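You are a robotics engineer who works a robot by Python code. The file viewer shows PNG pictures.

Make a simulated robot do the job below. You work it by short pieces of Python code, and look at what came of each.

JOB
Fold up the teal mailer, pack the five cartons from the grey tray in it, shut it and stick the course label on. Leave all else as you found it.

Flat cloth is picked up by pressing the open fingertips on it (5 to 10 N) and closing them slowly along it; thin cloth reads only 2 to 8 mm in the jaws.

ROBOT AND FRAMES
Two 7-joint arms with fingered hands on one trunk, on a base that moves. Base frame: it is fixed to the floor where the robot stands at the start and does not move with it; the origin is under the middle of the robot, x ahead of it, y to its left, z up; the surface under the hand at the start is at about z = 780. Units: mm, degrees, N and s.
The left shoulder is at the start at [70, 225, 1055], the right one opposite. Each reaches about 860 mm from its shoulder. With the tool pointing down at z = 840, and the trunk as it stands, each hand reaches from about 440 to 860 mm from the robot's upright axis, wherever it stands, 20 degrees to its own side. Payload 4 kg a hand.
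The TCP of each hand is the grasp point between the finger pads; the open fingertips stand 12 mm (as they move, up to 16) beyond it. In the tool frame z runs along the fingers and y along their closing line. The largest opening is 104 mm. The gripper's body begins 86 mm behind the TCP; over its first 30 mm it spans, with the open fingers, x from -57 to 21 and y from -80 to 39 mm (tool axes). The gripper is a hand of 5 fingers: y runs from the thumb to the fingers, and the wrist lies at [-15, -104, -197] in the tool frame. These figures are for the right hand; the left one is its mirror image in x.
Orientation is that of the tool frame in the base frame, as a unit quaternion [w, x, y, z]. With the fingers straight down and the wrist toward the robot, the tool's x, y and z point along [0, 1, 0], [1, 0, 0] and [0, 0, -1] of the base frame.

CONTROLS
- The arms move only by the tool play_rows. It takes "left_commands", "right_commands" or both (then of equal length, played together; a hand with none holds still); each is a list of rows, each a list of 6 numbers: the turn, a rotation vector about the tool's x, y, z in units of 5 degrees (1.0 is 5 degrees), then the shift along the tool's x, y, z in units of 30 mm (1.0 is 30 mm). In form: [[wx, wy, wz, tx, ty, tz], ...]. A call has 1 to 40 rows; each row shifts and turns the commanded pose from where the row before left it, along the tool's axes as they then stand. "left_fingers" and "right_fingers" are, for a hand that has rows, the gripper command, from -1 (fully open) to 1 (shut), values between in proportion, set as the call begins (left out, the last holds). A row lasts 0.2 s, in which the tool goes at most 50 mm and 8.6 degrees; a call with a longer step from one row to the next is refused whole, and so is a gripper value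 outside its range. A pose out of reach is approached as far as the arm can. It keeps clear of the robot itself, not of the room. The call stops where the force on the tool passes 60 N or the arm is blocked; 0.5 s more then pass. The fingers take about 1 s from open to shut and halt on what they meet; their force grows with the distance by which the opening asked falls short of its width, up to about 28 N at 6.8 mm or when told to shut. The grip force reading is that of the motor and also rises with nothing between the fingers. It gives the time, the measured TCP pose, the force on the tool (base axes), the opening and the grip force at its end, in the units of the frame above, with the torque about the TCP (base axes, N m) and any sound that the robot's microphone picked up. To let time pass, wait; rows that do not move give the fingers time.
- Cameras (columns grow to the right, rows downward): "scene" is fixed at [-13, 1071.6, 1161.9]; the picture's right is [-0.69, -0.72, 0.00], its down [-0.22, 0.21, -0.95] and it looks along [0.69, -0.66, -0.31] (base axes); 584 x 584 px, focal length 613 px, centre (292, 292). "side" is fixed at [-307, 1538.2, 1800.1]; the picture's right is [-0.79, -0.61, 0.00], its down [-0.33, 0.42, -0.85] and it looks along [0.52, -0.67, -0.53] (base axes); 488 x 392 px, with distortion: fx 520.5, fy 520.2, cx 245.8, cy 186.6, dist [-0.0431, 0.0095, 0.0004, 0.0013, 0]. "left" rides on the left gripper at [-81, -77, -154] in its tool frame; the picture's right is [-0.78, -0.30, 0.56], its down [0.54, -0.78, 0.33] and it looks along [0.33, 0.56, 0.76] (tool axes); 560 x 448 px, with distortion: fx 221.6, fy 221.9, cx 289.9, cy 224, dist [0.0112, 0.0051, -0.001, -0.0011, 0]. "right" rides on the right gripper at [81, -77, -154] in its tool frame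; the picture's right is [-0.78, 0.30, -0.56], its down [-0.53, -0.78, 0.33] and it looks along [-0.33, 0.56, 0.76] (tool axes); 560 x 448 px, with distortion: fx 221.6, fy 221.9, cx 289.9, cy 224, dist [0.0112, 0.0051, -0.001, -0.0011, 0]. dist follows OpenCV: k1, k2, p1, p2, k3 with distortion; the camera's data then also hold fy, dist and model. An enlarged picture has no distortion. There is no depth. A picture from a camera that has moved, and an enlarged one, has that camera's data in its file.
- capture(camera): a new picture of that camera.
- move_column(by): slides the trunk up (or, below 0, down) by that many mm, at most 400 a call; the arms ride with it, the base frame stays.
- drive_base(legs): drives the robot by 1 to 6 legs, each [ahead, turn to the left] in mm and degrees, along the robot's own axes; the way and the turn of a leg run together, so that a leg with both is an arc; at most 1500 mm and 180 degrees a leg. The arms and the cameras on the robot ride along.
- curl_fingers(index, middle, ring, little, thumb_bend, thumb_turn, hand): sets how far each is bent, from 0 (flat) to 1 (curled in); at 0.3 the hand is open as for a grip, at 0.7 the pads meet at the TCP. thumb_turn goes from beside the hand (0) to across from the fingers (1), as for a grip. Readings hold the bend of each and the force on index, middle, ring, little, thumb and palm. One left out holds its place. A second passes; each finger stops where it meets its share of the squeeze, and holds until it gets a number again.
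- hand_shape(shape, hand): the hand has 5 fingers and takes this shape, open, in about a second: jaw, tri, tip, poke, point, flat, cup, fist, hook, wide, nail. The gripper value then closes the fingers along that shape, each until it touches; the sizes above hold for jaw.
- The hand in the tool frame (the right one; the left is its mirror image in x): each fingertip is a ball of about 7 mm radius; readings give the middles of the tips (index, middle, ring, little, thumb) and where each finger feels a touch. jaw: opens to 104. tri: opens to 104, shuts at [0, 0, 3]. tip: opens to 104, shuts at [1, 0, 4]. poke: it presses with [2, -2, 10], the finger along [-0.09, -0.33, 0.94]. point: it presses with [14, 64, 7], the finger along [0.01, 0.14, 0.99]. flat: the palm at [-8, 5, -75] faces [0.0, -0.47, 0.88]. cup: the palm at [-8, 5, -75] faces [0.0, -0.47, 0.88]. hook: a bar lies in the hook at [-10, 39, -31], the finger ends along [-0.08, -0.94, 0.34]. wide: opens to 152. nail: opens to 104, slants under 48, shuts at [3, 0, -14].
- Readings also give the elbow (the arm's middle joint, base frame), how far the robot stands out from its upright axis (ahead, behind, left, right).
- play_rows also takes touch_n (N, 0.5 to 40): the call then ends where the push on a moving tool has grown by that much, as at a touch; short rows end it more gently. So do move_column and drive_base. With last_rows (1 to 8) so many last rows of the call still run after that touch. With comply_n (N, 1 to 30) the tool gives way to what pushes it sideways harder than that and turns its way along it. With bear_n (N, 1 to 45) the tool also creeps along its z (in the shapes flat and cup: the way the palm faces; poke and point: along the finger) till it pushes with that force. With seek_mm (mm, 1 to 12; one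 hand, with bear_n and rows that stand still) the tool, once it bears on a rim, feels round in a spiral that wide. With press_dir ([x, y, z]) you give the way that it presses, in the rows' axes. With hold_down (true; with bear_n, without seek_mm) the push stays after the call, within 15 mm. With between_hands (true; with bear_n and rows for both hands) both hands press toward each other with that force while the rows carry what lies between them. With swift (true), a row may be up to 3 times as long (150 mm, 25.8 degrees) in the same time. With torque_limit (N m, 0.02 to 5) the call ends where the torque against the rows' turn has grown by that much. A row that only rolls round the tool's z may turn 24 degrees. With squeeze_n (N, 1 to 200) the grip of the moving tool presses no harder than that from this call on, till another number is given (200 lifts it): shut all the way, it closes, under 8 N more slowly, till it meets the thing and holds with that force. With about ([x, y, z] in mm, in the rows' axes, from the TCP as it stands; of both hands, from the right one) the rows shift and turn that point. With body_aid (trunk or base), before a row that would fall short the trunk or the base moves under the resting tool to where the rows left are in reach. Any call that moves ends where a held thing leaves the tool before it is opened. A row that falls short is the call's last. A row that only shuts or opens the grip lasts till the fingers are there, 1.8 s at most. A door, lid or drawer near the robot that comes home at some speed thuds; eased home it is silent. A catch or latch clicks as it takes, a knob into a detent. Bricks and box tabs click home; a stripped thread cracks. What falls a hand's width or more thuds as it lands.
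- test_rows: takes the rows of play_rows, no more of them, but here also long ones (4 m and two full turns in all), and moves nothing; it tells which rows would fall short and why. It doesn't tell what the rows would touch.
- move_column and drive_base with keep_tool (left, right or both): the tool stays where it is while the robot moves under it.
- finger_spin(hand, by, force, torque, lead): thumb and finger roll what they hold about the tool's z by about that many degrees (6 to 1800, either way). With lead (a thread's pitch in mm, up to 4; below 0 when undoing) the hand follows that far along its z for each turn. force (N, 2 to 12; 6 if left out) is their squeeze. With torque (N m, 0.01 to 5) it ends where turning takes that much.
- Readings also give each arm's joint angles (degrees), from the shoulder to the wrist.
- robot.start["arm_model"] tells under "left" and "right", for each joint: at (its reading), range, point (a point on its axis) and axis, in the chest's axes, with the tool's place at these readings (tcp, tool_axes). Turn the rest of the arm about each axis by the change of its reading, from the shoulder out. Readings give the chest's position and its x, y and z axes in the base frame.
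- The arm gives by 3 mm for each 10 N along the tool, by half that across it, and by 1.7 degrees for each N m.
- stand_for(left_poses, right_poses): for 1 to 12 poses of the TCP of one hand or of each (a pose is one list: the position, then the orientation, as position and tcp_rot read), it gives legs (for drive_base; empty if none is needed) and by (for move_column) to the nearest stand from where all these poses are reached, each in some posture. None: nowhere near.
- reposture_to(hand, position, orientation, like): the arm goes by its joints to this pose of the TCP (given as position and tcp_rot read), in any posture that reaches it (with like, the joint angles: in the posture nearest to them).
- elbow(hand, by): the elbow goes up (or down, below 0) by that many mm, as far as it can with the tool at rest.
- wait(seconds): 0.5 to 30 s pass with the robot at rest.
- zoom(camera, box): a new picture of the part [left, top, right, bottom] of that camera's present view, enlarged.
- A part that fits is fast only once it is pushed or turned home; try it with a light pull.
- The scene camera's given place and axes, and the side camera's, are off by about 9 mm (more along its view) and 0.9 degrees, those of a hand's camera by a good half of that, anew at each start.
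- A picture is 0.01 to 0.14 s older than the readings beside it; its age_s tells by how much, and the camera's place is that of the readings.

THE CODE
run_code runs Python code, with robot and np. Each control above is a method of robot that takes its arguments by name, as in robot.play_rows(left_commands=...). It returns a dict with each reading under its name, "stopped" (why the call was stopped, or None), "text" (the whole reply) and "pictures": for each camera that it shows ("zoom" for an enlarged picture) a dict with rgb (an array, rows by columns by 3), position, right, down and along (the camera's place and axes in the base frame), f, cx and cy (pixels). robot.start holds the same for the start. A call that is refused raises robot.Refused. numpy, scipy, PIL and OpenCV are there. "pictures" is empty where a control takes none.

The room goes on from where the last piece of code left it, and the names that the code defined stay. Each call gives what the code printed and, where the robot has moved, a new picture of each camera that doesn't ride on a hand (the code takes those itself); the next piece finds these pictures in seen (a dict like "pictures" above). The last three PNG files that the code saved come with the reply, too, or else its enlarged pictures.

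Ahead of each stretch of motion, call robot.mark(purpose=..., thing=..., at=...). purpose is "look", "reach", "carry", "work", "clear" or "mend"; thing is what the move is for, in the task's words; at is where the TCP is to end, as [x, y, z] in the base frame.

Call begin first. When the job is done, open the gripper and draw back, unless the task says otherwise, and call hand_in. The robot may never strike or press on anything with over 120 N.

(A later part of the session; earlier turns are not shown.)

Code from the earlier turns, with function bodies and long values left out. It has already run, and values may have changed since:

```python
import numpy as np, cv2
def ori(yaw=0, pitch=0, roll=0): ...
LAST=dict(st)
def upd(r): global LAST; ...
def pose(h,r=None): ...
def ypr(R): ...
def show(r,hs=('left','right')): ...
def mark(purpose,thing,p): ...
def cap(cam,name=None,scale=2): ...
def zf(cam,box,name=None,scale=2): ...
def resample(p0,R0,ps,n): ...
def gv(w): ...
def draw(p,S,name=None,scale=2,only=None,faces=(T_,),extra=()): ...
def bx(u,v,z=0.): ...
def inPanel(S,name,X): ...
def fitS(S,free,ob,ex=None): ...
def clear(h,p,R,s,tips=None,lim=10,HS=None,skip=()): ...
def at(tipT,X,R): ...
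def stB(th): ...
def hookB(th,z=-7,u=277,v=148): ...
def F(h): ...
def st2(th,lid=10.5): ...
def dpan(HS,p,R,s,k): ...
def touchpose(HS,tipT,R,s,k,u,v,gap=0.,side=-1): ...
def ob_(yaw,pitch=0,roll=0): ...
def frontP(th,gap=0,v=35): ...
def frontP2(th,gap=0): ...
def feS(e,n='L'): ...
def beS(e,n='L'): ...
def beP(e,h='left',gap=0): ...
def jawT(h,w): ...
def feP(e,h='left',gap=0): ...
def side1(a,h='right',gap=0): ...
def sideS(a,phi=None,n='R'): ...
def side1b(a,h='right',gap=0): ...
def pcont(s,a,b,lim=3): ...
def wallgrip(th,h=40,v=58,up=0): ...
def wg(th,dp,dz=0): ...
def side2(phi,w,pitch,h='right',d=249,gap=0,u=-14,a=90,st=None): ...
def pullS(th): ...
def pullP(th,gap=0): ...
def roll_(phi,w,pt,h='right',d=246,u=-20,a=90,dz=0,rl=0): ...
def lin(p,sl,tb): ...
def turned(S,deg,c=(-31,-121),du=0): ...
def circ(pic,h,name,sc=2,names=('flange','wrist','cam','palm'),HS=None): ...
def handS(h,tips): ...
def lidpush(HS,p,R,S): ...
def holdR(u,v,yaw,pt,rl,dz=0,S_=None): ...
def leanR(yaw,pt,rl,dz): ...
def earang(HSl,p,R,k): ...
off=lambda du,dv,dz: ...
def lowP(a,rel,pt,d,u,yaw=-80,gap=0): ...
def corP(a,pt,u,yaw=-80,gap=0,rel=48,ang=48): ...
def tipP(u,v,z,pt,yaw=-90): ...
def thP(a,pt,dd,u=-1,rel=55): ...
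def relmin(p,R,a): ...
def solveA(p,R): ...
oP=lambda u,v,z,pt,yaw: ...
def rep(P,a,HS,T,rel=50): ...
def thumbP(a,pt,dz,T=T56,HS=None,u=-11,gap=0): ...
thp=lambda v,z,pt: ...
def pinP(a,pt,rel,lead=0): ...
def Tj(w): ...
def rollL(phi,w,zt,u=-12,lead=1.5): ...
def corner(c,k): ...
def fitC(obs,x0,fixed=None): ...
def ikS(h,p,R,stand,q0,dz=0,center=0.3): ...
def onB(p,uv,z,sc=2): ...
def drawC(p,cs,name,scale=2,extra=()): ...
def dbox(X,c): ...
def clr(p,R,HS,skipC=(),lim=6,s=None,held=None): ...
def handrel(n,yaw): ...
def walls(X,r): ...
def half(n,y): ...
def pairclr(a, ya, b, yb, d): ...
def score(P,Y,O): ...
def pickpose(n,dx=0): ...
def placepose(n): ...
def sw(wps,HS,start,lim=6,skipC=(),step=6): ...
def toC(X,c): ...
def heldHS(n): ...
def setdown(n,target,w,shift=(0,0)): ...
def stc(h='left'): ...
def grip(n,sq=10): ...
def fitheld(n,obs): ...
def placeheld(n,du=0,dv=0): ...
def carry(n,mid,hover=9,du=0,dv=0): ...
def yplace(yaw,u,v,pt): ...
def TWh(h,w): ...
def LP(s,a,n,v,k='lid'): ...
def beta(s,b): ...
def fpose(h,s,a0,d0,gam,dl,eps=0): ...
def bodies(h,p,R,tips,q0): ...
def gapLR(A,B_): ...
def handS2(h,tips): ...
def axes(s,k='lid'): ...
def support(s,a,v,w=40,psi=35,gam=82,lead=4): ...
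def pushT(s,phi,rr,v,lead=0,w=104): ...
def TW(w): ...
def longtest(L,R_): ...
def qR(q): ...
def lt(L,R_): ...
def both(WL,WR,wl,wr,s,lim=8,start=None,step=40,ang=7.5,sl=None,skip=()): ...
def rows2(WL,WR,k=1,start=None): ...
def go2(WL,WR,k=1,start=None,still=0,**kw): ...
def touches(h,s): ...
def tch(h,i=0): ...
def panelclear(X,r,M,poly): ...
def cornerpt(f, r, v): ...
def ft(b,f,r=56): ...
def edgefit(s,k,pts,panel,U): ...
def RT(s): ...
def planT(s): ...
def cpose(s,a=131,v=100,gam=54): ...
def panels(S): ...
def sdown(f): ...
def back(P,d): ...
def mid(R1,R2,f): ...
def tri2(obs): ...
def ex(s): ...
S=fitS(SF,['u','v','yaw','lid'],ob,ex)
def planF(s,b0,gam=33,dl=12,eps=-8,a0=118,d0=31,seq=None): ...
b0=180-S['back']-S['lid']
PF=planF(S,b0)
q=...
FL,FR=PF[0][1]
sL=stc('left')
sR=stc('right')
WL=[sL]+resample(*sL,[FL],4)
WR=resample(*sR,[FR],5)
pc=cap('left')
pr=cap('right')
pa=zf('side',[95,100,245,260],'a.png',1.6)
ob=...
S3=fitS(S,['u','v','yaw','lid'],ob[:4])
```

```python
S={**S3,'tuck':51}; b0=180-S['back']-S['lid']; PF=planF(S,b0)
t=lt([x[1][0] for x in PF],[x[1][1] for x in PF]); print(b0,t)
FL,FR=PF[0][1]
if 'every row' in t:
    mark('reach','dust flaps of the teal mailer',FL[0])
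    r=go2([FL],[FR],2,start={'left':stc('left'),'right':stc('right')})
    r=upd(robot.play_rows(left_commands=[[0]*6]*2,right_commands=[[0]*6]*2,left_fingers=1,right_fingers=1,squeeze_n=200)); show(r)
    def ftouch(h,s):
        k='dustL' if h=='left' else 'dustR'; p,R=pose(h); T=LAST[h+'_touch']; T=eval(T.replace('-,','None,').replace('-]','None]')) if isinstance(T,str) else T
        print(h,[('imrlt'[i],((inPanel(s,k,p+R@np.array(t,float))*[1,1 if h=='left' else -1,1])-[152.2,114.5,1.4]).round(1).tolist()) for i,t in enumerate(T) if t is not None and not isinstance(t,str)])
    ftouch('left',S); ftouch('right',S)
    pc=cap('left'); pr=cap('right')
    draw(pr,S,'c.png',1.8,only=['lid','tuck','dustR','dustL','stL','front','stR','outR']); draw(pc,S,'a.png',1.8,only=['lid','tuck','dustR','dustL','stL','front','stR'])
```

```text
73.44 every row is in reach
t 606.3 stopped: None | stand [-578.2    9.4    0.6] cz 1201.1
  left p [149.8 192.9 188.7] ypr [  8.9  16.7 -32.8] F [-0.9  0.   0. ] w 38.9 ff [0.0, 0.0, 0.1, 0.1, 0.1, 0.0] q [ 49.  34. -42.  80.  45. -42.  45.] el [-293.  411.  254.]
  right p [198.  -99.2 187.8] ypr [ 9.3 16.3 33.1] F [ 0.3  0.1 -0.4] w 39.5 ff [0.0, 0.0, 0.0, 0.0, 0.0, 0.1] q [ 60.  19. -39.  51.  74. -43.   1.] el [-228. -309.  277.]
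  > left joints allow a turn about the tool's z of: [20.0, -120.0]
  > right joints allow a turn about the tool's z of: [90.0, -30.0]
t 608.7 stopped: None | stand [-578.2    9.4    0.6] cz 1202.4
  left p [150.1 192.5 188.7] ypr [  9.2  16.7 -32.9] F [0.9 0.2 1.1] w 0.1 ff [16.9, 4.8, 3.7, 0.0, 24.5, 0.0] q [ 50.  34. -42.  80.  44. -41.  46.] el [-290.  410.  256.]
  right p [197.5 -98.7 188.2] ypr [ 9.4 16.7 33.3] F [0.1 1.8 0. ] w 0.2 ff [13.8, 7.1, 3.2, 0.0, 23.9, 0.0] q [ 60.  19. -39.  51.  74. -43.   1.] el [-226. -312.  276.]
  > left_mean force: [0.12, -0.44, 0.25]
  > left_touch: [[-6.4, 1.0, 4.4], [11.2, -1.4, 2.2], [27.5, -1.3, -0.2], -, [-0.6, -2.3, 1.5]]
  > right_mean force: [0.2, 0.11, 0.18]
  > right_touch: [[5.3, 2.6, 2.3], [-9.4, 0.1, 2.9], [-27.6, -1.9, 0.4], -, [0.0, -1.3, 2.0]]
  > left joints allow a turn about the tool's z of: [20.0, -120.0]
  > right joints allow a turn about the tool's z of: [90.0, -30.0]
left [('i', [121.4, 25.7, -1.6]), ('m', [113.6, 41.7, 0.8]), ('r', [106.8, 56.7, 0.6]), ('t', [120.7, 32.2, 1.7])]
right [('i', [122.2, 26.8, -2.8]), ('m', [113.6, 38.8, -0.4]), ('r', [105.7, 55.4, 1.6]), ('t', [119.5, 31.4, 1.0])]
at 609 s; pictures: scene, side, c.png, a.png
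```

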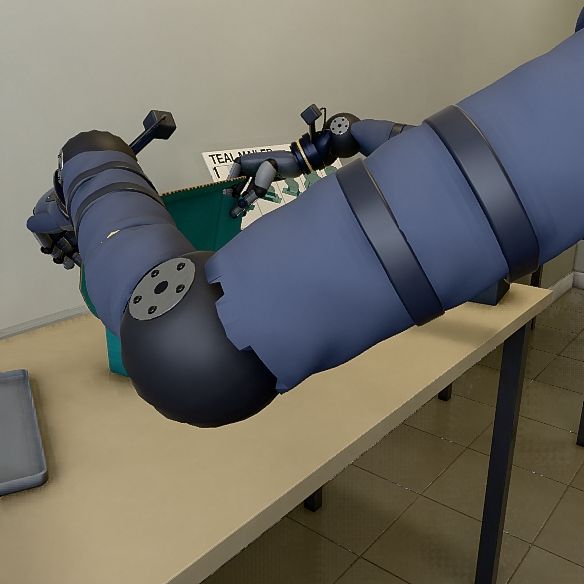

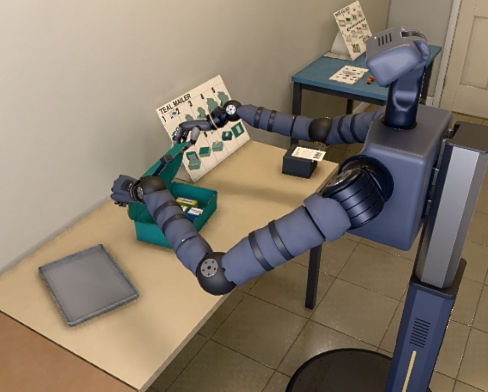

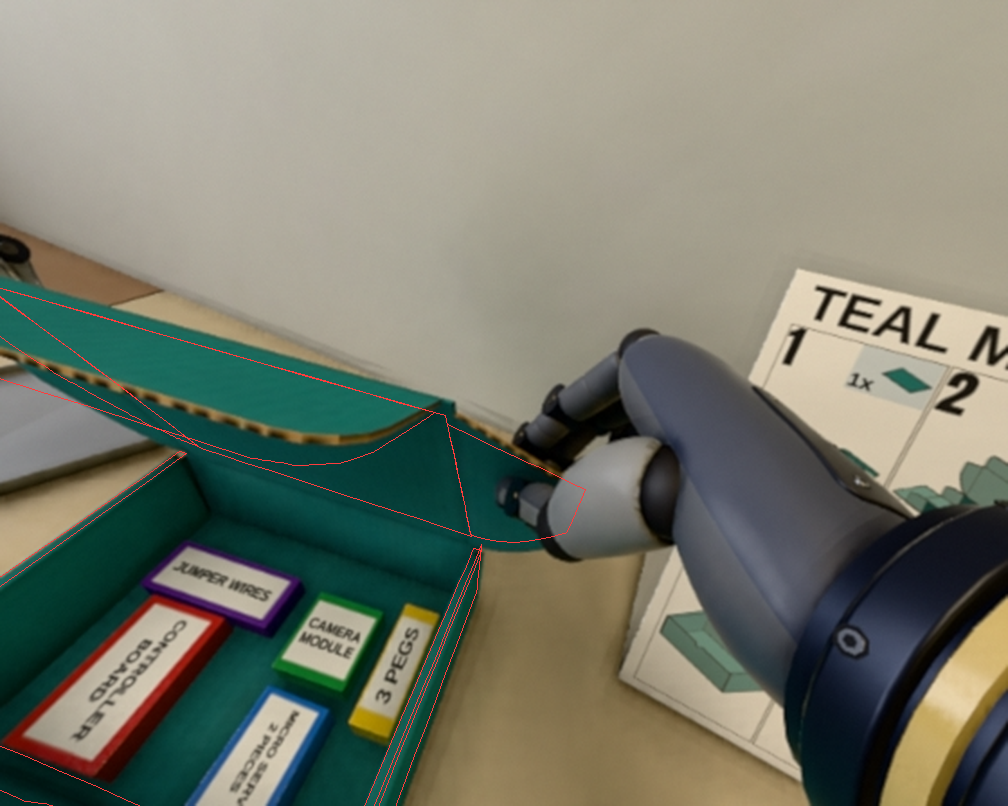

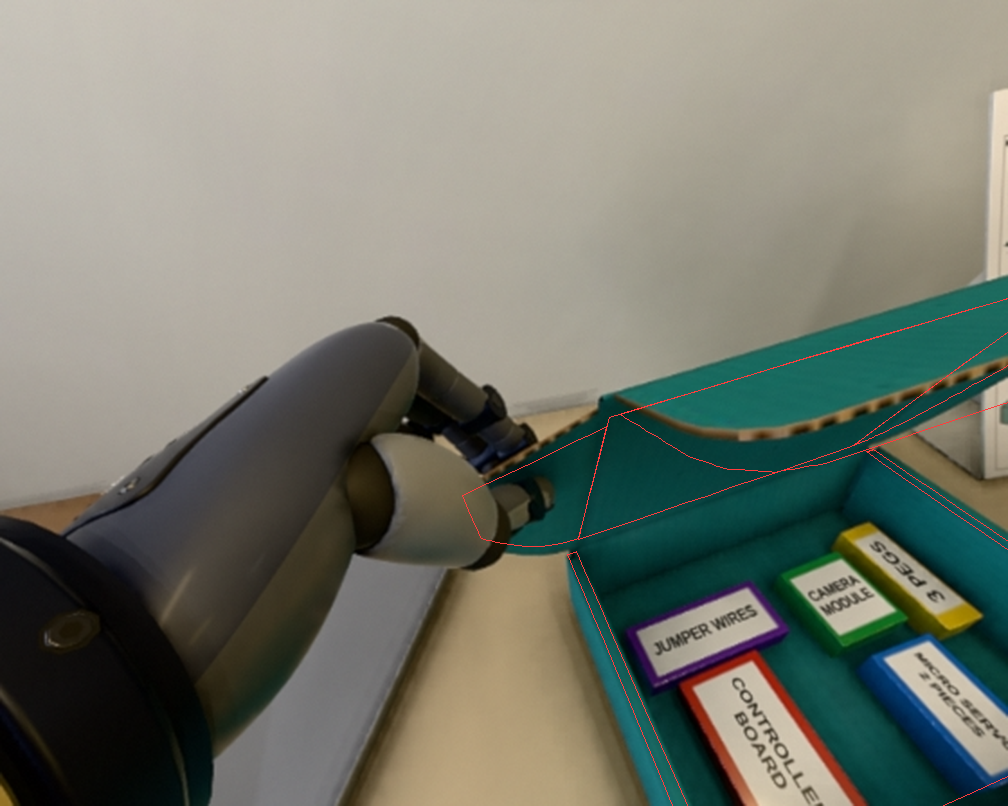

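```python
mark('work','dust flaps of the teal mailer',PF[3][1][0][0])
seq=[(12,b0+1),(24,b0+2),(36,77),(48,79),(60,81),(72,82)]
P1=planF(S,b0,seq=seq)
r=go2([x[1][0] for x in P1],[x[1][1] for x in P1],2,start={'left':stc('left'),'right':stc('right')},still=1)
Sx=P1[-1][0]; ftouch('left',Sx); ftouch('right',Sx)
pc=cap('left'); pr=cap('right'); pa=zf('side',[95,100,245,260])
draw(pr,Sx,'c.png',1.8,only=['lid','tuck','dustR','dustL','stL','front','stR','outR']); draw(pc,Sx,'a.png',1.8,only=['lid','tuck','dustR','dustL','stL','front','stR']); draw(pa,Sx,'b.png',1.6,only=['lid','tuck','dustR','dustL','stL','front','stR','outL'])
```

```text
t 611.9 stopped: None | stand [-578.2    9.4    0.6] cz 1202.6
  left p [141.3 169.5 187.1] ypr [ 71.5  -3.4 -40.3] F [-1.5  3.5 -0.1] w 0.1 ff [16.5, 5.8, 5.5, 0.0, 25.1, 0.0] q [ 48.  11. -36.  81.  -8. -89. 113.] el [-264.  286.  216.]
  right p [181.  -81.9 187.6] ypr [-52.8  -3.6  40.1] F [ 0.5 -2.9  1.7] w 0.3 ff [14.1, 9.1, 4.0, 0.0, 24.8, 0.0] q [ 53.   8. -37.  71.   2. -74. 101.] el [-236. -245.  238.]
  > left_touch: [[-5.8, 0.4, 5.0], [10.9, -0.2, 3.2], [28.6, -1.3, 0.9], -, [-0.1, -3.1, 2.1]]
  > right_touch: [[5.5, 1.3, 4.2], [-10.9, -0.3, 3.9], [-26.7, -0.9, 0.3], -, [-0.4, -2.5, 1.1]]
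  > left joints allow a turn about the tool's z of: [360.0, -100.0]
  > right joints allow a turn about the tool's z of: [70.0, -140.0]
left [('i', [119.4, 24.7, -1.4]), ('m', [111.9, 39.8, -2.3]), ('r', [104.3, 56.0, -2.8]), ('t', [119.2, 31.6, 1.1])]
right [('i', [120.5, 26.9, -3.1]), ('m', [112.1, 41.1, -2.6]), ('r', [106.6, 56.3, -3.8]), ('t', [120.3, 34.1, -0.3])]
at 612 s; pictures: scene, side, c.png, a.png, b.png
```

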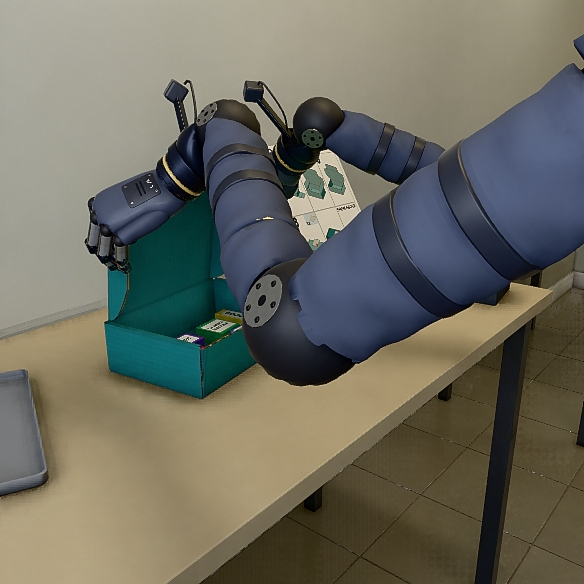

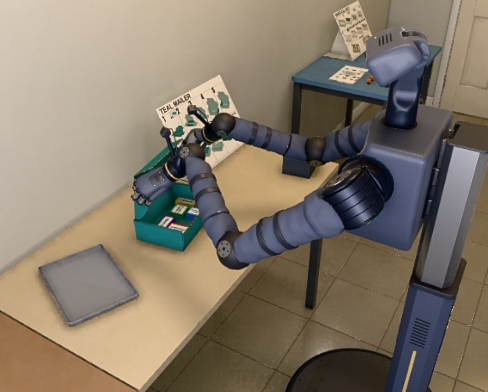

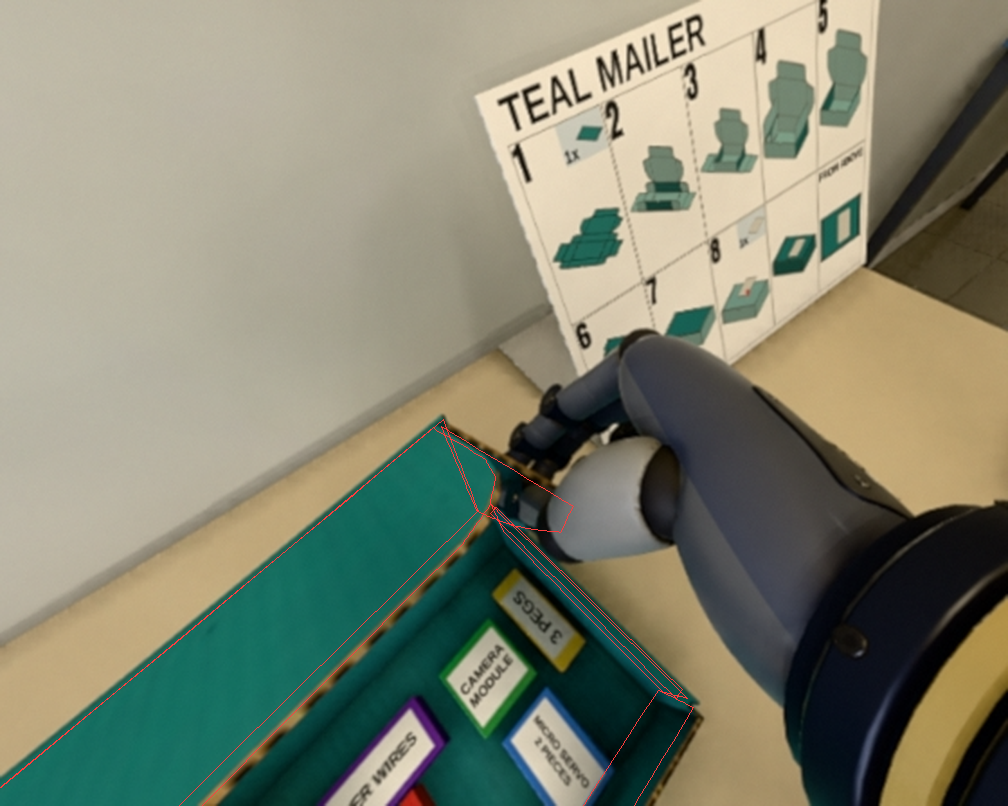

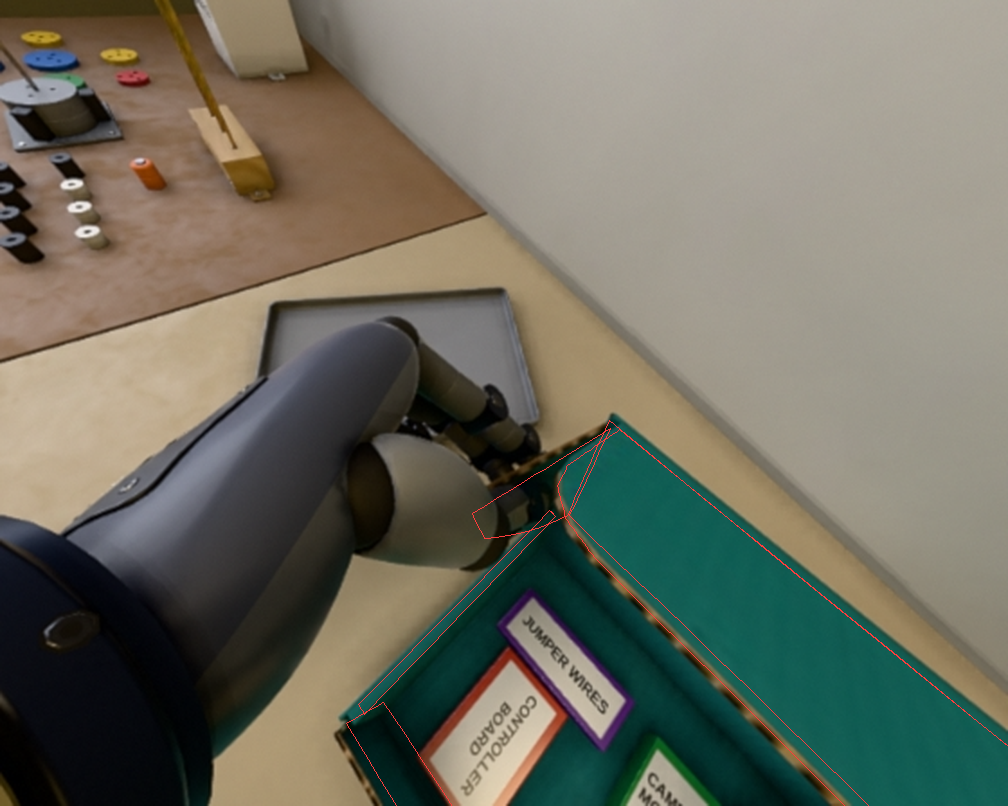

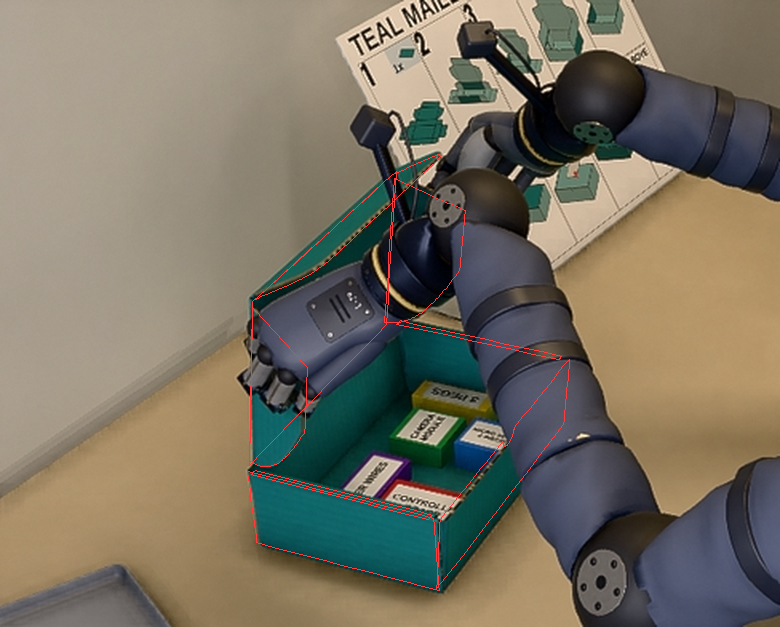

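```python
def FP(s,th,b,eps=None,gam=33,a0=118,d0=31):
    ss={**beta(s,b),'dustL':th,'dustR':th,'tuck':51}; f=min(th/96,1)
    e=-8*f*f-max(th-96,0)*0.8 if eps is None else eps
    return ss,[fpose(h,ss,a0,d0,gam,12*f,e) for h in ('left','right')]
P2=[FP(S,th,82) for th in (81,90,99)]; P3=[FP(S,99,b) for b in (74,66,58,50,42)]
print(lt([x[1][0] for x in P2+P3],[x[1][1] for x in P2+P3]))
q={h:np.array(LAST[h+'_joint angles']) for h in('left','right')}
for s,(L,Rr) in P2+P3:
    bl=bodies('left',*L,TWh('left',2),q['left']); br=bodies('right',*Rr,TWh('right',2),q['right']); q={'left':bl[3],'right':br[3]}; print(gapLR(bl,br),end=' ')
mark('work','dust flaps of the teal mailer',P2[-1][1][0][0])
r=go2([x[1][0] for x in P2],[x[1][1] for x in P2],2,start={'left':stc('left'),'right':stc('right')},still=1)
Sx=P2[-1][0]; ftouch('left',Sx); ftouch('right',Sx)
pc=cap('left'); pr=cap('right'); pb=zf('scene',[80,210,260,410])
draw(pr,Sx,'c.png',1.8,only=['dustR','dustL','stL','stR']); draw(pc,Sx,'a.png',1.8,only=['dustR','dustL','stL','stR']); draw(pb,Sx,'b.png',1.6,only=['dustR','dustL','stL','stR'])
```

```text
every row is in reach
(90, 'fore', 'fore') (51, 'fore', 'fore') (21, 'fore', 'fore') (21, 'fore', 'fore') (21, 'fore', 'fore') (21, 'fore', 'fore') (21, 'fore', 'fore') (21, 'fore', 'fore') t 613.6 stopped: None | stand [-578.2    9.4    0.6] cz 1204.1
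  left p [141.4 157.9 187.2] ypr [ 90.4  -8.9 -41.3] F [-1.3  5.8  1.1] w 0.1 ff [21.6, 6.6, 4.2, 0.1, 25.7, 0.0] q [ 51.   1. -34.  71. -17. -98. 129.] el [-245.  233.  231.]
  right p [177.3 -68.9 187.1] ypr [-72.1  -8.7  41.5] F [ 1.6 -5.6  0.8] w 0.4 ff [16.7, 11.9, 3.4, 0.1, 25.7, 0.0] q [ 55.  -1. -36.  64. -10. -85. 119.] el [-232. -199.  250.]
  > left_touch: [[-7.1, 0.8, 4.8], [10.6, 0.7, 3.9], [27.8, -2.4, 0.6], -, [-0.6, -2.1, 1.5]]
  > right_touch: [[6.5, 1.9, 4.2], [-5.4, 2.6, 8.1], [-27.0, -1.7, 0.7], -, [0.7, -2.5, 1.3]]
  > left joints allow a turn about the tool's z of: [360.0, -90.0]
  > right joints allow a turn about the tool's z of: [70.0, -200.0]
left [('i', [120.6, 22.7, -4.0]), ('m', [111.7, 37.9, -6.7]), ('r', [105.7, 54.6, -7.3]), ('t', [120.3, 30.5, -3.2])]
right [('i', [120.6, 24.6, -4.7]), ('m', [110.8, 32.3, -5.9]), ('r', [105.9, 55.0, -7.1]), ('t', [120.6, 32.0, -2.2])]
at 614 s; pictures: scene, side, c.png, a.png, b.png
```

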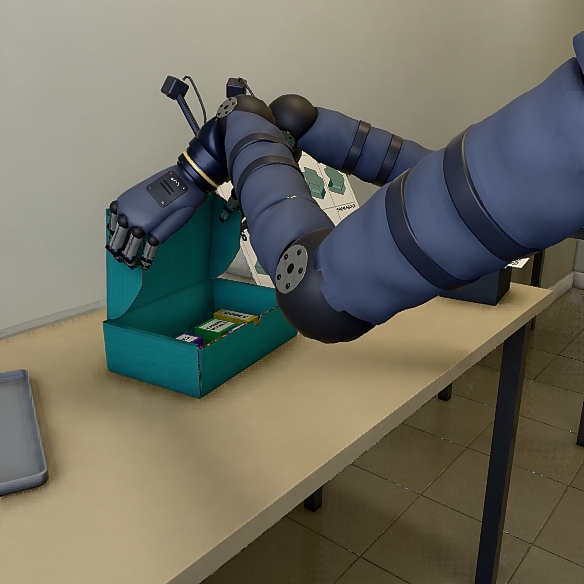

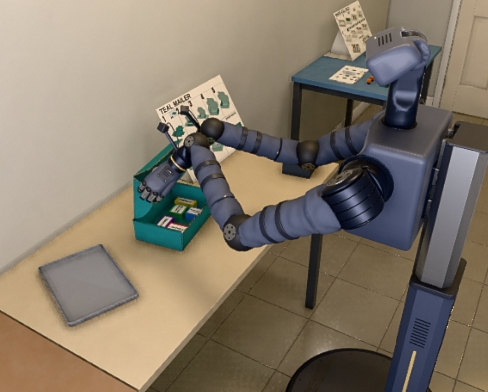

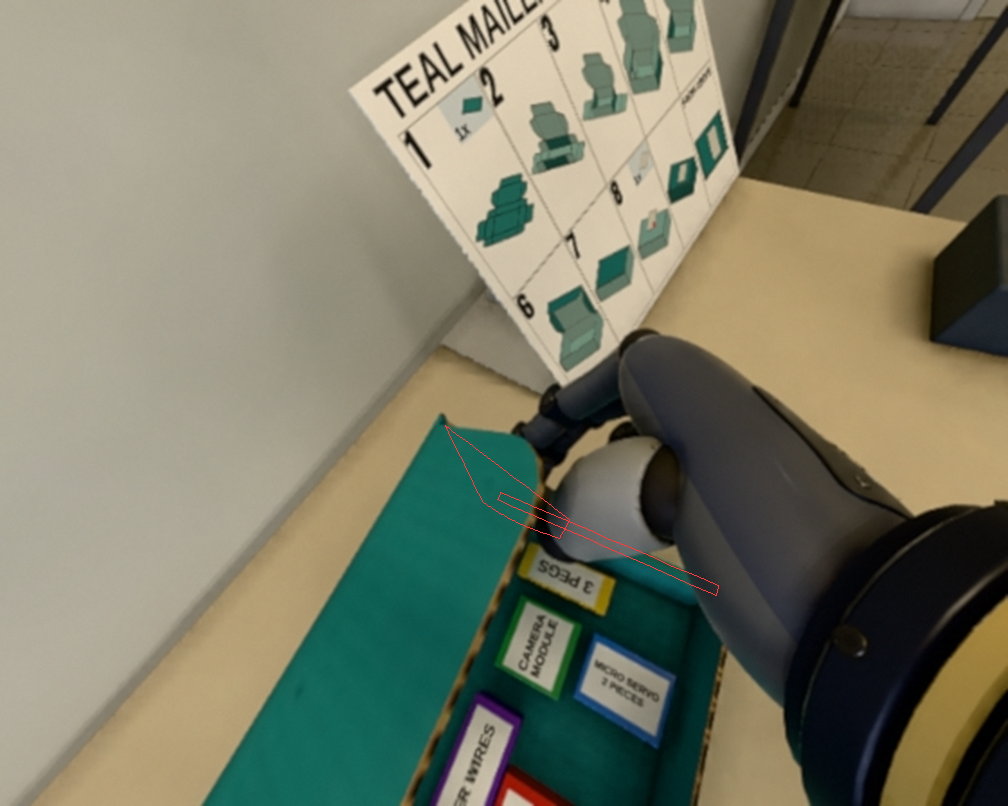

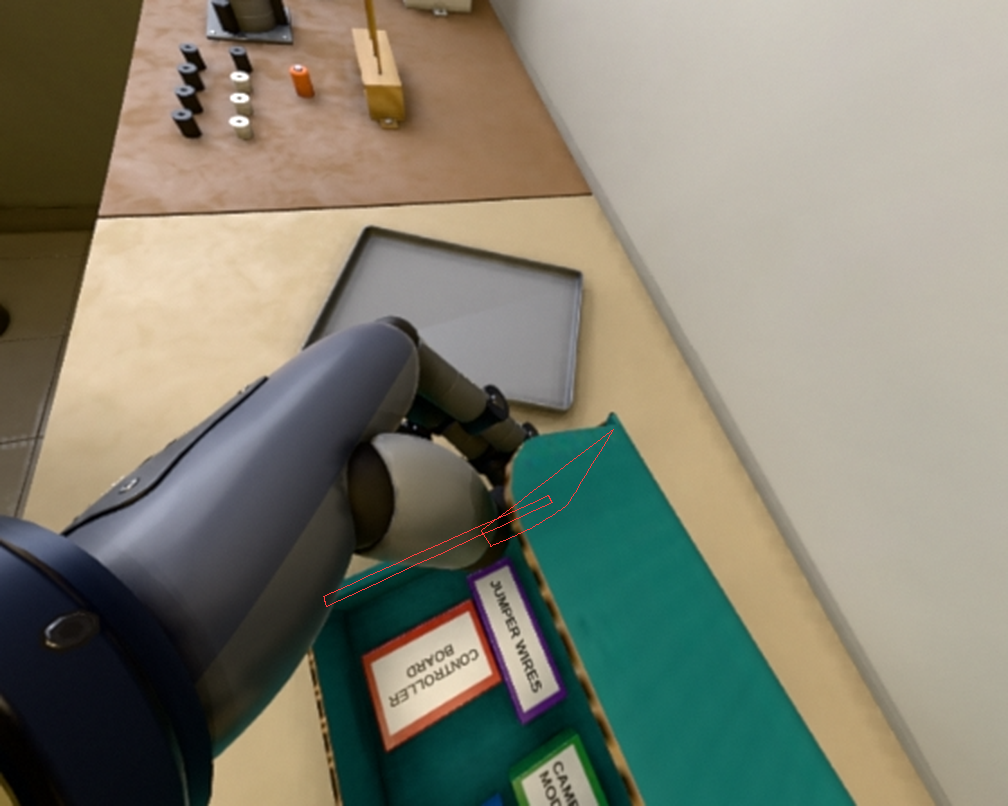

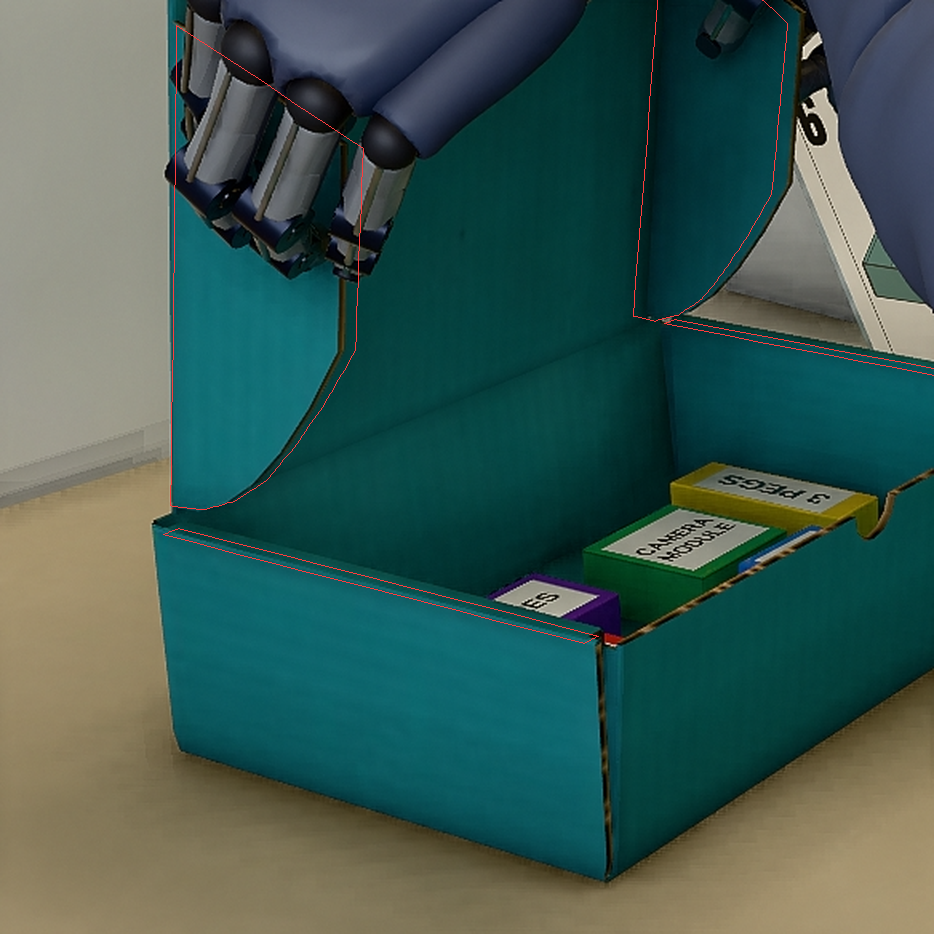

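```python
mark('work','lid of the teal mailer',P3[-1][1][0][0])
r=go2([x[1][0] for x in P3],[x[1][1] for x in P3],2,start={'left':stc('left'),'right':stc('right')},touch_n=6)
Sx={**P3[-1][0],'dustL':93,'dustR':93}; ftouch('left',Sx); ftouch('right',Sx)
pc=cap('left'); pr=cap('right'); pb=zf('scene',[80,210,260,410])
draw(pr,Sx,'c.png',1.8,only=['dustR','dustL','stL','stR','tuck','front']); draw(pc,Sx,'a.png',1.8,only=['dustR','dustL','stL','stR','tuck','front']); draw(pb,Sx,'b.png',1.6,only=['dustR','dustL','stL','stR','lid'])
```

```text
t 617.7 stopped: None | stand [-578.2    9.4    0.6] cz 1202.8
  left p [ 79.4 146.3 128.8] ypr [ 86.8  -1.1 -81.3] F [-0.7  5.6  1.4] w 0.1 ff [19.8, 6.4, 2.6, 0.0, 24.1, 0.1] q [ 30.  10. -52.  82. -53. -82. 171.] el [-344.  278.  145.]
  right p [115.6 -78.4 130.3] ypr [-67.8  -1.1  81.1] F [-1.  -3.6  1.2] w 0.0 ff [17.8, 11.1, 2.8, 0.1, 26.9, 0.0] q [ 28.  10. -45.  81. -52. -58. 165.] el [-341. -259.  139.]
  > left_touch: [[-5.8, 1.1, 5.5], [10.3, 0.1, 4.8], [26.6, -1.7, -0.4], -, [0.1, -3.2, 0.3]]
  > right_touch: [[7.9, 2.1, 4.0], [-15.8, 1.1, 6.8], [-27.0, -2.2, -0.2], -, [-0.1, -2.9, 1.5]]
  > left joints allow a turn about the tool's z of: [360.0, -50.0]
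  > right joints allow a turn about the tool's z of: [120.0, -350.0]
left [('i', [119.2, 24.3, -0.4]), ('m', [111.1, 38.3, -0.5]), ('r', [106.8, 54.9, -1.0]), ('t', [121.0, 32.7, 2.2])]
right [('i', [122.8, 22.4, -1.5]), ('m', [107.7, 41.0, -1.3]), ('r', [107.9, 54.6, -0.5]), ('t', [121.4, 31.3, 2.2])]
at 618 s; pictures: scene, side, c.png, a.png, b.png
```

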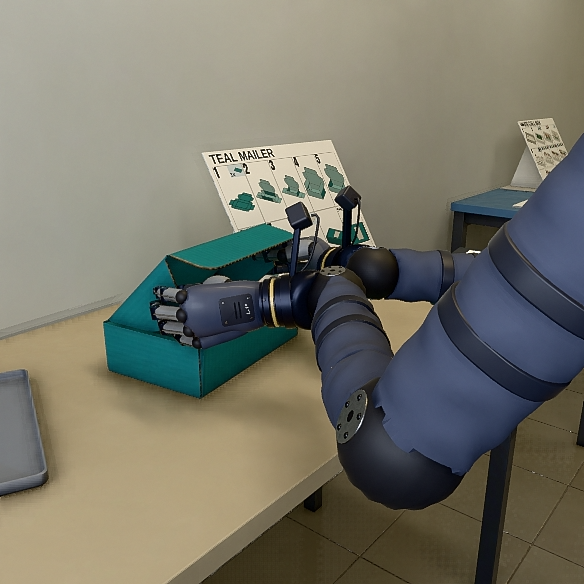

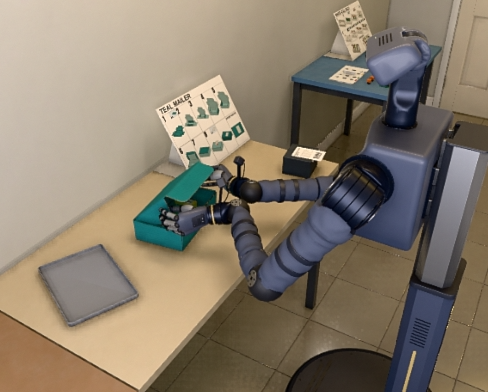

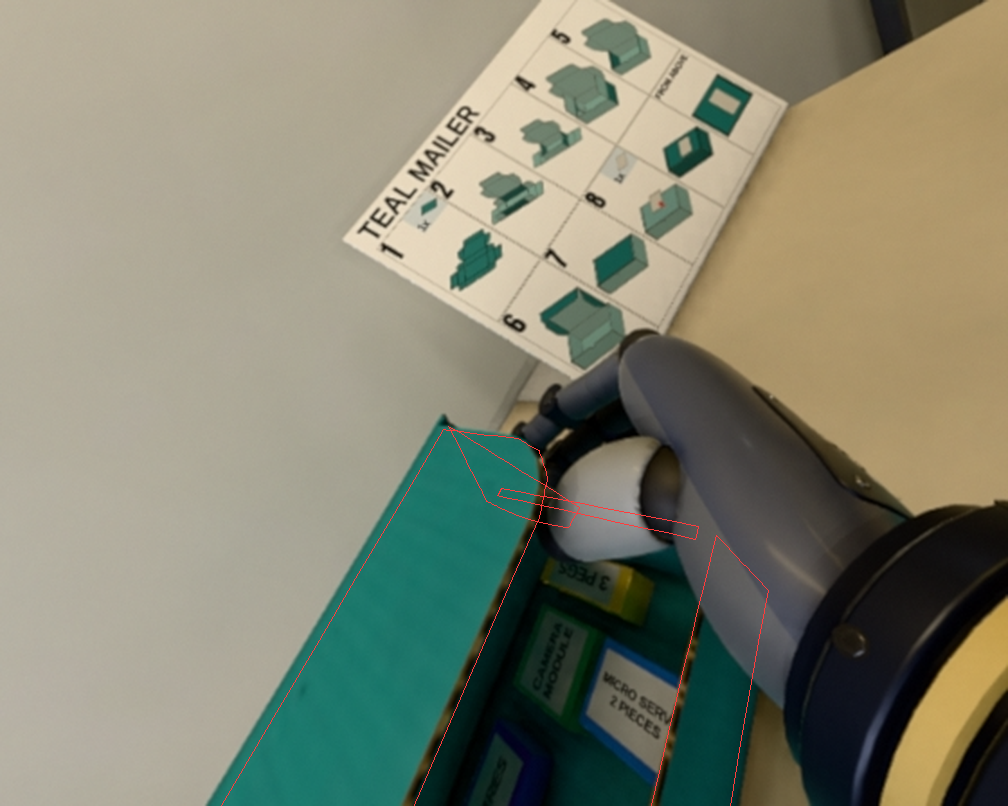

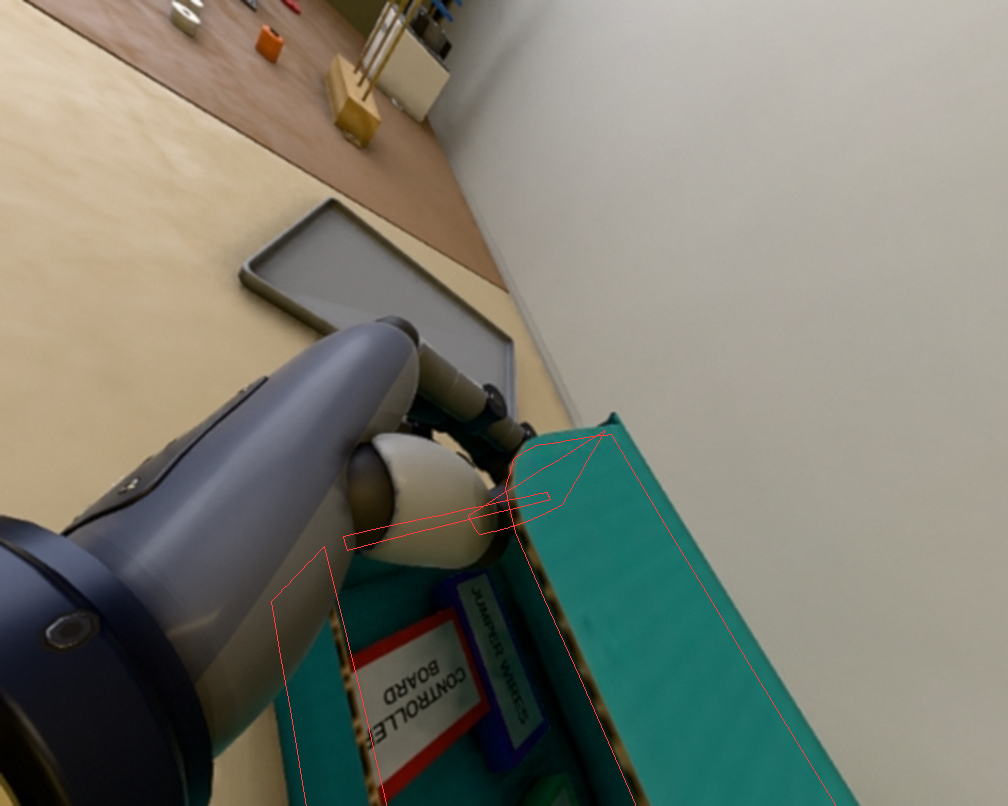

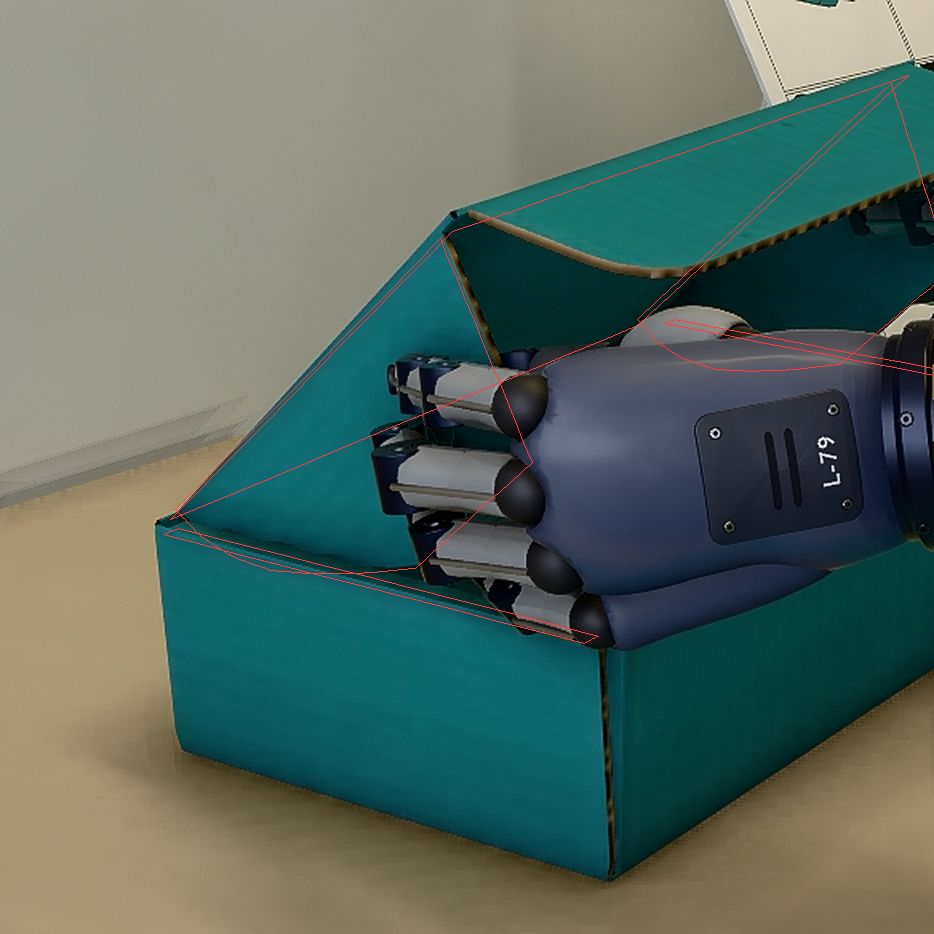

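```python
pa=zf('side',[95,130,245,270])
ob=[(pb,1.6,(453,212),'lid',311.5,114.5,0),(pb,1.6,(912,61),'lid',311.5,-114.5,0),(pr,1.8,(443,415),'lid',311.5,-114.5,0),(pc,1.8,(613,412),'lid',311.5,114.5,0),(pb,1.6,(180,750),'outL',83,126,0),(pb,1.6,(608,879),'outL',-83,126,0),(pb,1.6,(155,523),'outL',83,197,0)]
S4=fitS(Sx,['u','v','yaw','lid'],ob); print('beta',180-S4['back']-S4['lid'])
ftouch('left',S4); ftouch('right',S4)
for w in (26,60,80,90,104): print(w,np.round(TWh('right',w),1).tolist())
for h in('left','right'):
    print(h,{k:v for k,v in clear(h,*pose(h),S4,lim=16).items() if 'dust' not in k})
    p,R=pose(h); print(' wrist',(p+R@np.array([15 if h=='left' else -15,-104,-197])).round(),'z axis',R[:,2].round(2),'y',R[:,1].round(2))
print([j['range'] for j in robot.start['arm_model']['right']['joints']] if 'joints' in robot.start['arm_model']['right'] else robot.start['arm_model']['right'].keys())
draw(pa,S4,'b.png',1.8,only=['dustR','dustL','stL','stR','lid','tuck','front'])
```

```text
{'u': 116.34, 'v': 37.21, 'yaw': 8.52, 'lid': 52.21} res [1.8 0.7 0.7 1.2 0.7 1.5 2.2] []
beta 43.21
left [('i', [116.5, 24.9, -0.1]), ('m', [108.2, 38.7, -0.2]), ('r', [103.4, 55.2, -0.5]), ('t', [118.1, 33.3, 2.6])]
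right [('i', [117.9, 20.9, -1.8]), ('m', [102.5, 39.1, -1.5]), ('r', [102.4, 52.7, -0.9]), ('t', [116.4, 29.8, 1.9])]
26 [[6.0, 20.0, 4.2], [-11.0, 20.0, 4.5], [-27.2, 21.0, 0.6], [-42.2, 21.8, -13.1], [0.0, -21.0, 2.9]]
60 [[6.0, 37.0, 4.2], [-11.0, 37.0, 4.7], [-27.6, 38.0, 0.9], [-42.6, 37.1, -14.9], [0.0, -38.0, 2.7]]
80 [[6.0, 47.0, 3.7], [-11.0, 47.0, 4.4], [-27.8, 48.0, 0.5], [-42.8, 46.2, -16.6], [0.0, -48.0, 2.3]]
90 [[6.0, 52.0, 3.3], [-11.0, 52.0, 4.1], [-27.9, 53.0, 0.2], [-42.9, 50.7, -17.6], [0.0, -53.0, 2.1]]
104 [[6.0, 59.0, 3.0], [-11.0, 59.0, 4.0], [-28.0, 60.0, -0.0], [-43.0, 57.0, -19.0], [0.0, -60.0, 2.0]]
left {'lT>stL': 7.6, 'l3>stL': 8.2, 'l2>stL': 8.7, 'lT>inL': 9.0, 'l3>inL': 9.6, 'l3>outL': 9.9, 'l2>outL': 10.1, 'lT>outL': 10.1, 'l2>inL': 10.7, 'lT>feL': 10.9, 'l3>feL': 11.3, 'l1>stL': 11.9, 'l2>feL': 12.0, 'l1>outL': 12.6, 't1>tuck': 13.8, 'l1>inL': 15.5, 'l1>feL': 15.7}
 wrist [-123.   54.  146.] z axis [ 1.  -0.1 -0.1] y [ 0.1  1.  -0. ]
right {'lT>stR': 7.7, 'l3>stR': 8.5, 'lT>inR': 9.1, 'lT>outR': 9.3, 'l2>stR': 9.5, 'l3>outR': 9.9, 'l3>inR': 10.2, 'l2>outR': 10.7, 'lT>feR': 10.8, 'l3>feR': 11.5, 'l2>inR': 12.2, 't1>tuck': 12.4, 'l2>feR': 12.8, 'l1>stR': 14.4, 'iT>lid': 14.7, 'l1>outR': 14.9}
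 wrist [-106.  -57.  148.] z axis [ 0.9  0.4 -0.1] y [ 0.4 -0.9 -0. ]
dict_keys(['at', 'range', 'point', 'axis', 'slides', 'tcp', 'tool_axes'])
at 618 s; pictures: b.png
```

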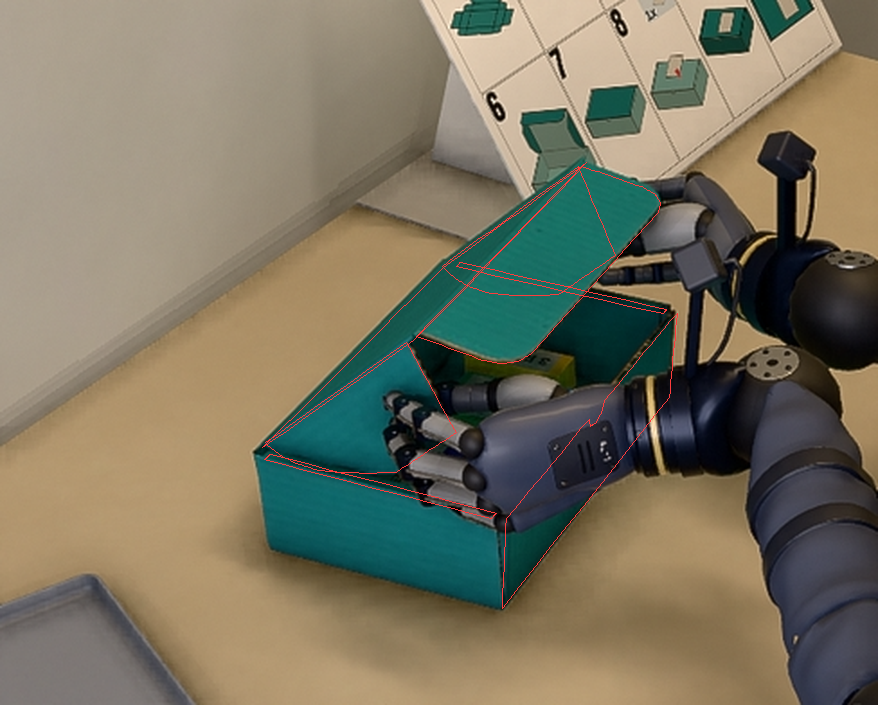

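```python
S={**S4,'dustL':93,'dustR':87,'tuck':51}
def kpose(s,phi,r,w=90,v0=0,lf=0,lt_=0):
    T=TWh('right',w); Xt=LP({**s,'tuck':phi},159.3+r,-8.4+lt_,v0,'tuck')
    def P(pit): return at(T[4],Xt,ori(s['yaw'],pit))
    from scipy.optimize import brentq
    def g(pit):
        p,R=P(pit); return inPanel(s,'lid',p+R@T[1])[2]-1.4-(-8.4+lf)
    return P(brentq(g,-55,50))
def kinfo(s,P,w):
    T=TWh('right',w); return 'pitch %.0f mid'%ypr(P[1])[1],(inPanel(s,'lid',P[0]+P[1]@T[1])-[152.2,0,1.4]).round(1),'thumb',(inPanel(s,'lid',P[0]+P[1]@T[4])-[152.2,0,1.4]).round(1)
K0=kpose(S,54,42,90,-8,lf=0)
print(K0[0],kinfo(S,K0,90))
pR,RR=stc('right')
A1=(pR-RR[:,2]*42+off(0,-4,0),RR)
A2=(A1[0]+off(-4,-62,8),mid(RR,K0[1],0.06))
A3=(bx(-35,-195,200),mid(RR,K0[1],0.32))
A4=(bx(-32,-130,245),mid(RR,K0[1],0.62))
A5=(bx(-32,-45,232),mid(RR,K0[1],0.92))
Kp=(K0[0]+[0,0,22],K0[1])
Lh=pose('left')
both([Lh],[A1,A2],0,28,S,lim=14,skip=())
both([Lh],[A3,A4,A5,Kp],0,90,S,lim=20,start={'right':A2})
print(lt([Lh]*7,[A1,A2,A3,A4,A5,Kp,K0]))
print(robot.start['arm_model']['right']['range'])
```

```text
[ 97.   26.2 164.2] ('pitch -21 mid', array([ 92.7, -19. ,  -8.4]), 'thumb', array([190.8,  -8. ,  29. ]))
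rows 4 gap (29, 'fore', 'fore', 0.3) q {'left': array([ 17.,  -5., -28.,  82., -73., -64., 161.]), 'right': array([ 10.,   1., -12.,  98., -40., -36., 122.])}
  left {'t2>dustL': (-3.3, 0.3), 'iT>dustL': (-2.3, 0.3), 'tT>dustL': (-1.8, 0.3), 'mT>dustL': (-1.3, 0.3), 'rT>dustL': (1.5, 0.3), 'i3>dustL': (3.8, 0.3), 'm3>dustL': (5.3, 0.3), 'lT>stL': (7.6, 0.3), 'r3>dustL': (8.5, 0.3), 'l3>stL': (8.8, 0.3), 'lT>outL': (9.0, 0.3), 'l3>outL': (9.8, 0.3), 'lT>inL': (9.9, 0.3), 'lT>dustL': (10.3, 0.3), 'lT>feL': (10.7, 0.3), 'l2>stL': (11.1, 0.3), 'i2>dustL': (11.2, 0.3), 'l2>outL': (11.7, 0.3), 'l3>inL': (11.8, 0.3), 'l3>feL': (12.0, 0.3), 'm2>dustL': (13.7, 0.3), 't1>tuck': (13.8, 0.3)}
  right {'tT>dustR': (8.3, 1.3), 't2>dustR': (9.2, 1.0), 'mT>dustR': (10.7, 0.3), 'iT>dustR': (11.2, 0.3), 'rT>dustR': (12.1, 0.3), 't1>tuck': (13.0, 0.3)}
rows 17 gap (106, 'tT', 'iT', 17.0) q {'left': array([ 17.,  -5., -28.,  82., -73., -64., 161.]), 'right': array([ 86.,  -5., -82.,  33.,  73., -78.,  30.])}
  left {'t2>dustL': (-3.3, 0.3), 'iT>dustL': (-2.3, 0.3), 'tT>dustL': (-1.8, 0.3), 'mT>dustL': (-1.3, 0.3), 'rT>dustL': (1.5, 0.3), 'i3>dustL': (3.8, 0.3), 'm3>dustL': (5.3, 0.3), 'lT>stL': (7.6, 0.3), 'r3>dustL': (8.5, 0.3), 'l3>stL': (8.8, 0.3), 'lT>outL': (9.0, 0.3), 'l3>outL': (9.8, 0.3), 'lT>inL': (9.9, 0.3), 'lT>dustL': (10.3, 0.3), 'lT>feL': (10.7, 0.3), 'l2>stL': (11.1, 0.3), 'i2>dustL': (11.2, 0.3), 'l2>outL': (11.7, 0.3), 'l3>inL': (11.8, 0.3), 'l3>feL': (12.0, 0.3), 'm2>dustL': (13.7, 0.3), 't1>tuck': (13.8, 0.3), 'l2>feL': (14.4, 0.3), 'l3>dustL': (14.7, 0.3), 'l2>inL': (14.9, 0.3), 'iT>lid': (16.9, 0.3), 'l1>stL': (16.9, 0.3), 'r2>dustL': (17.0, 0.3), 'l1>outL': (17.0, 0.3)}
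  right {'mT>lid': (16.0, 17.0), 'iT>lid': (16.8, 17.0), 'tT>tuck': (18.3, 17.0)}
every row is in reach
[[-66.0, 170.0], [-23.0, 147.0], [-147.0, 147.0], [2.0, 144.0], [-164.0, 164.0], [-115.0, 115.0], [-172.0, 172.0]]
at 618 s; pictures: scene, side
```

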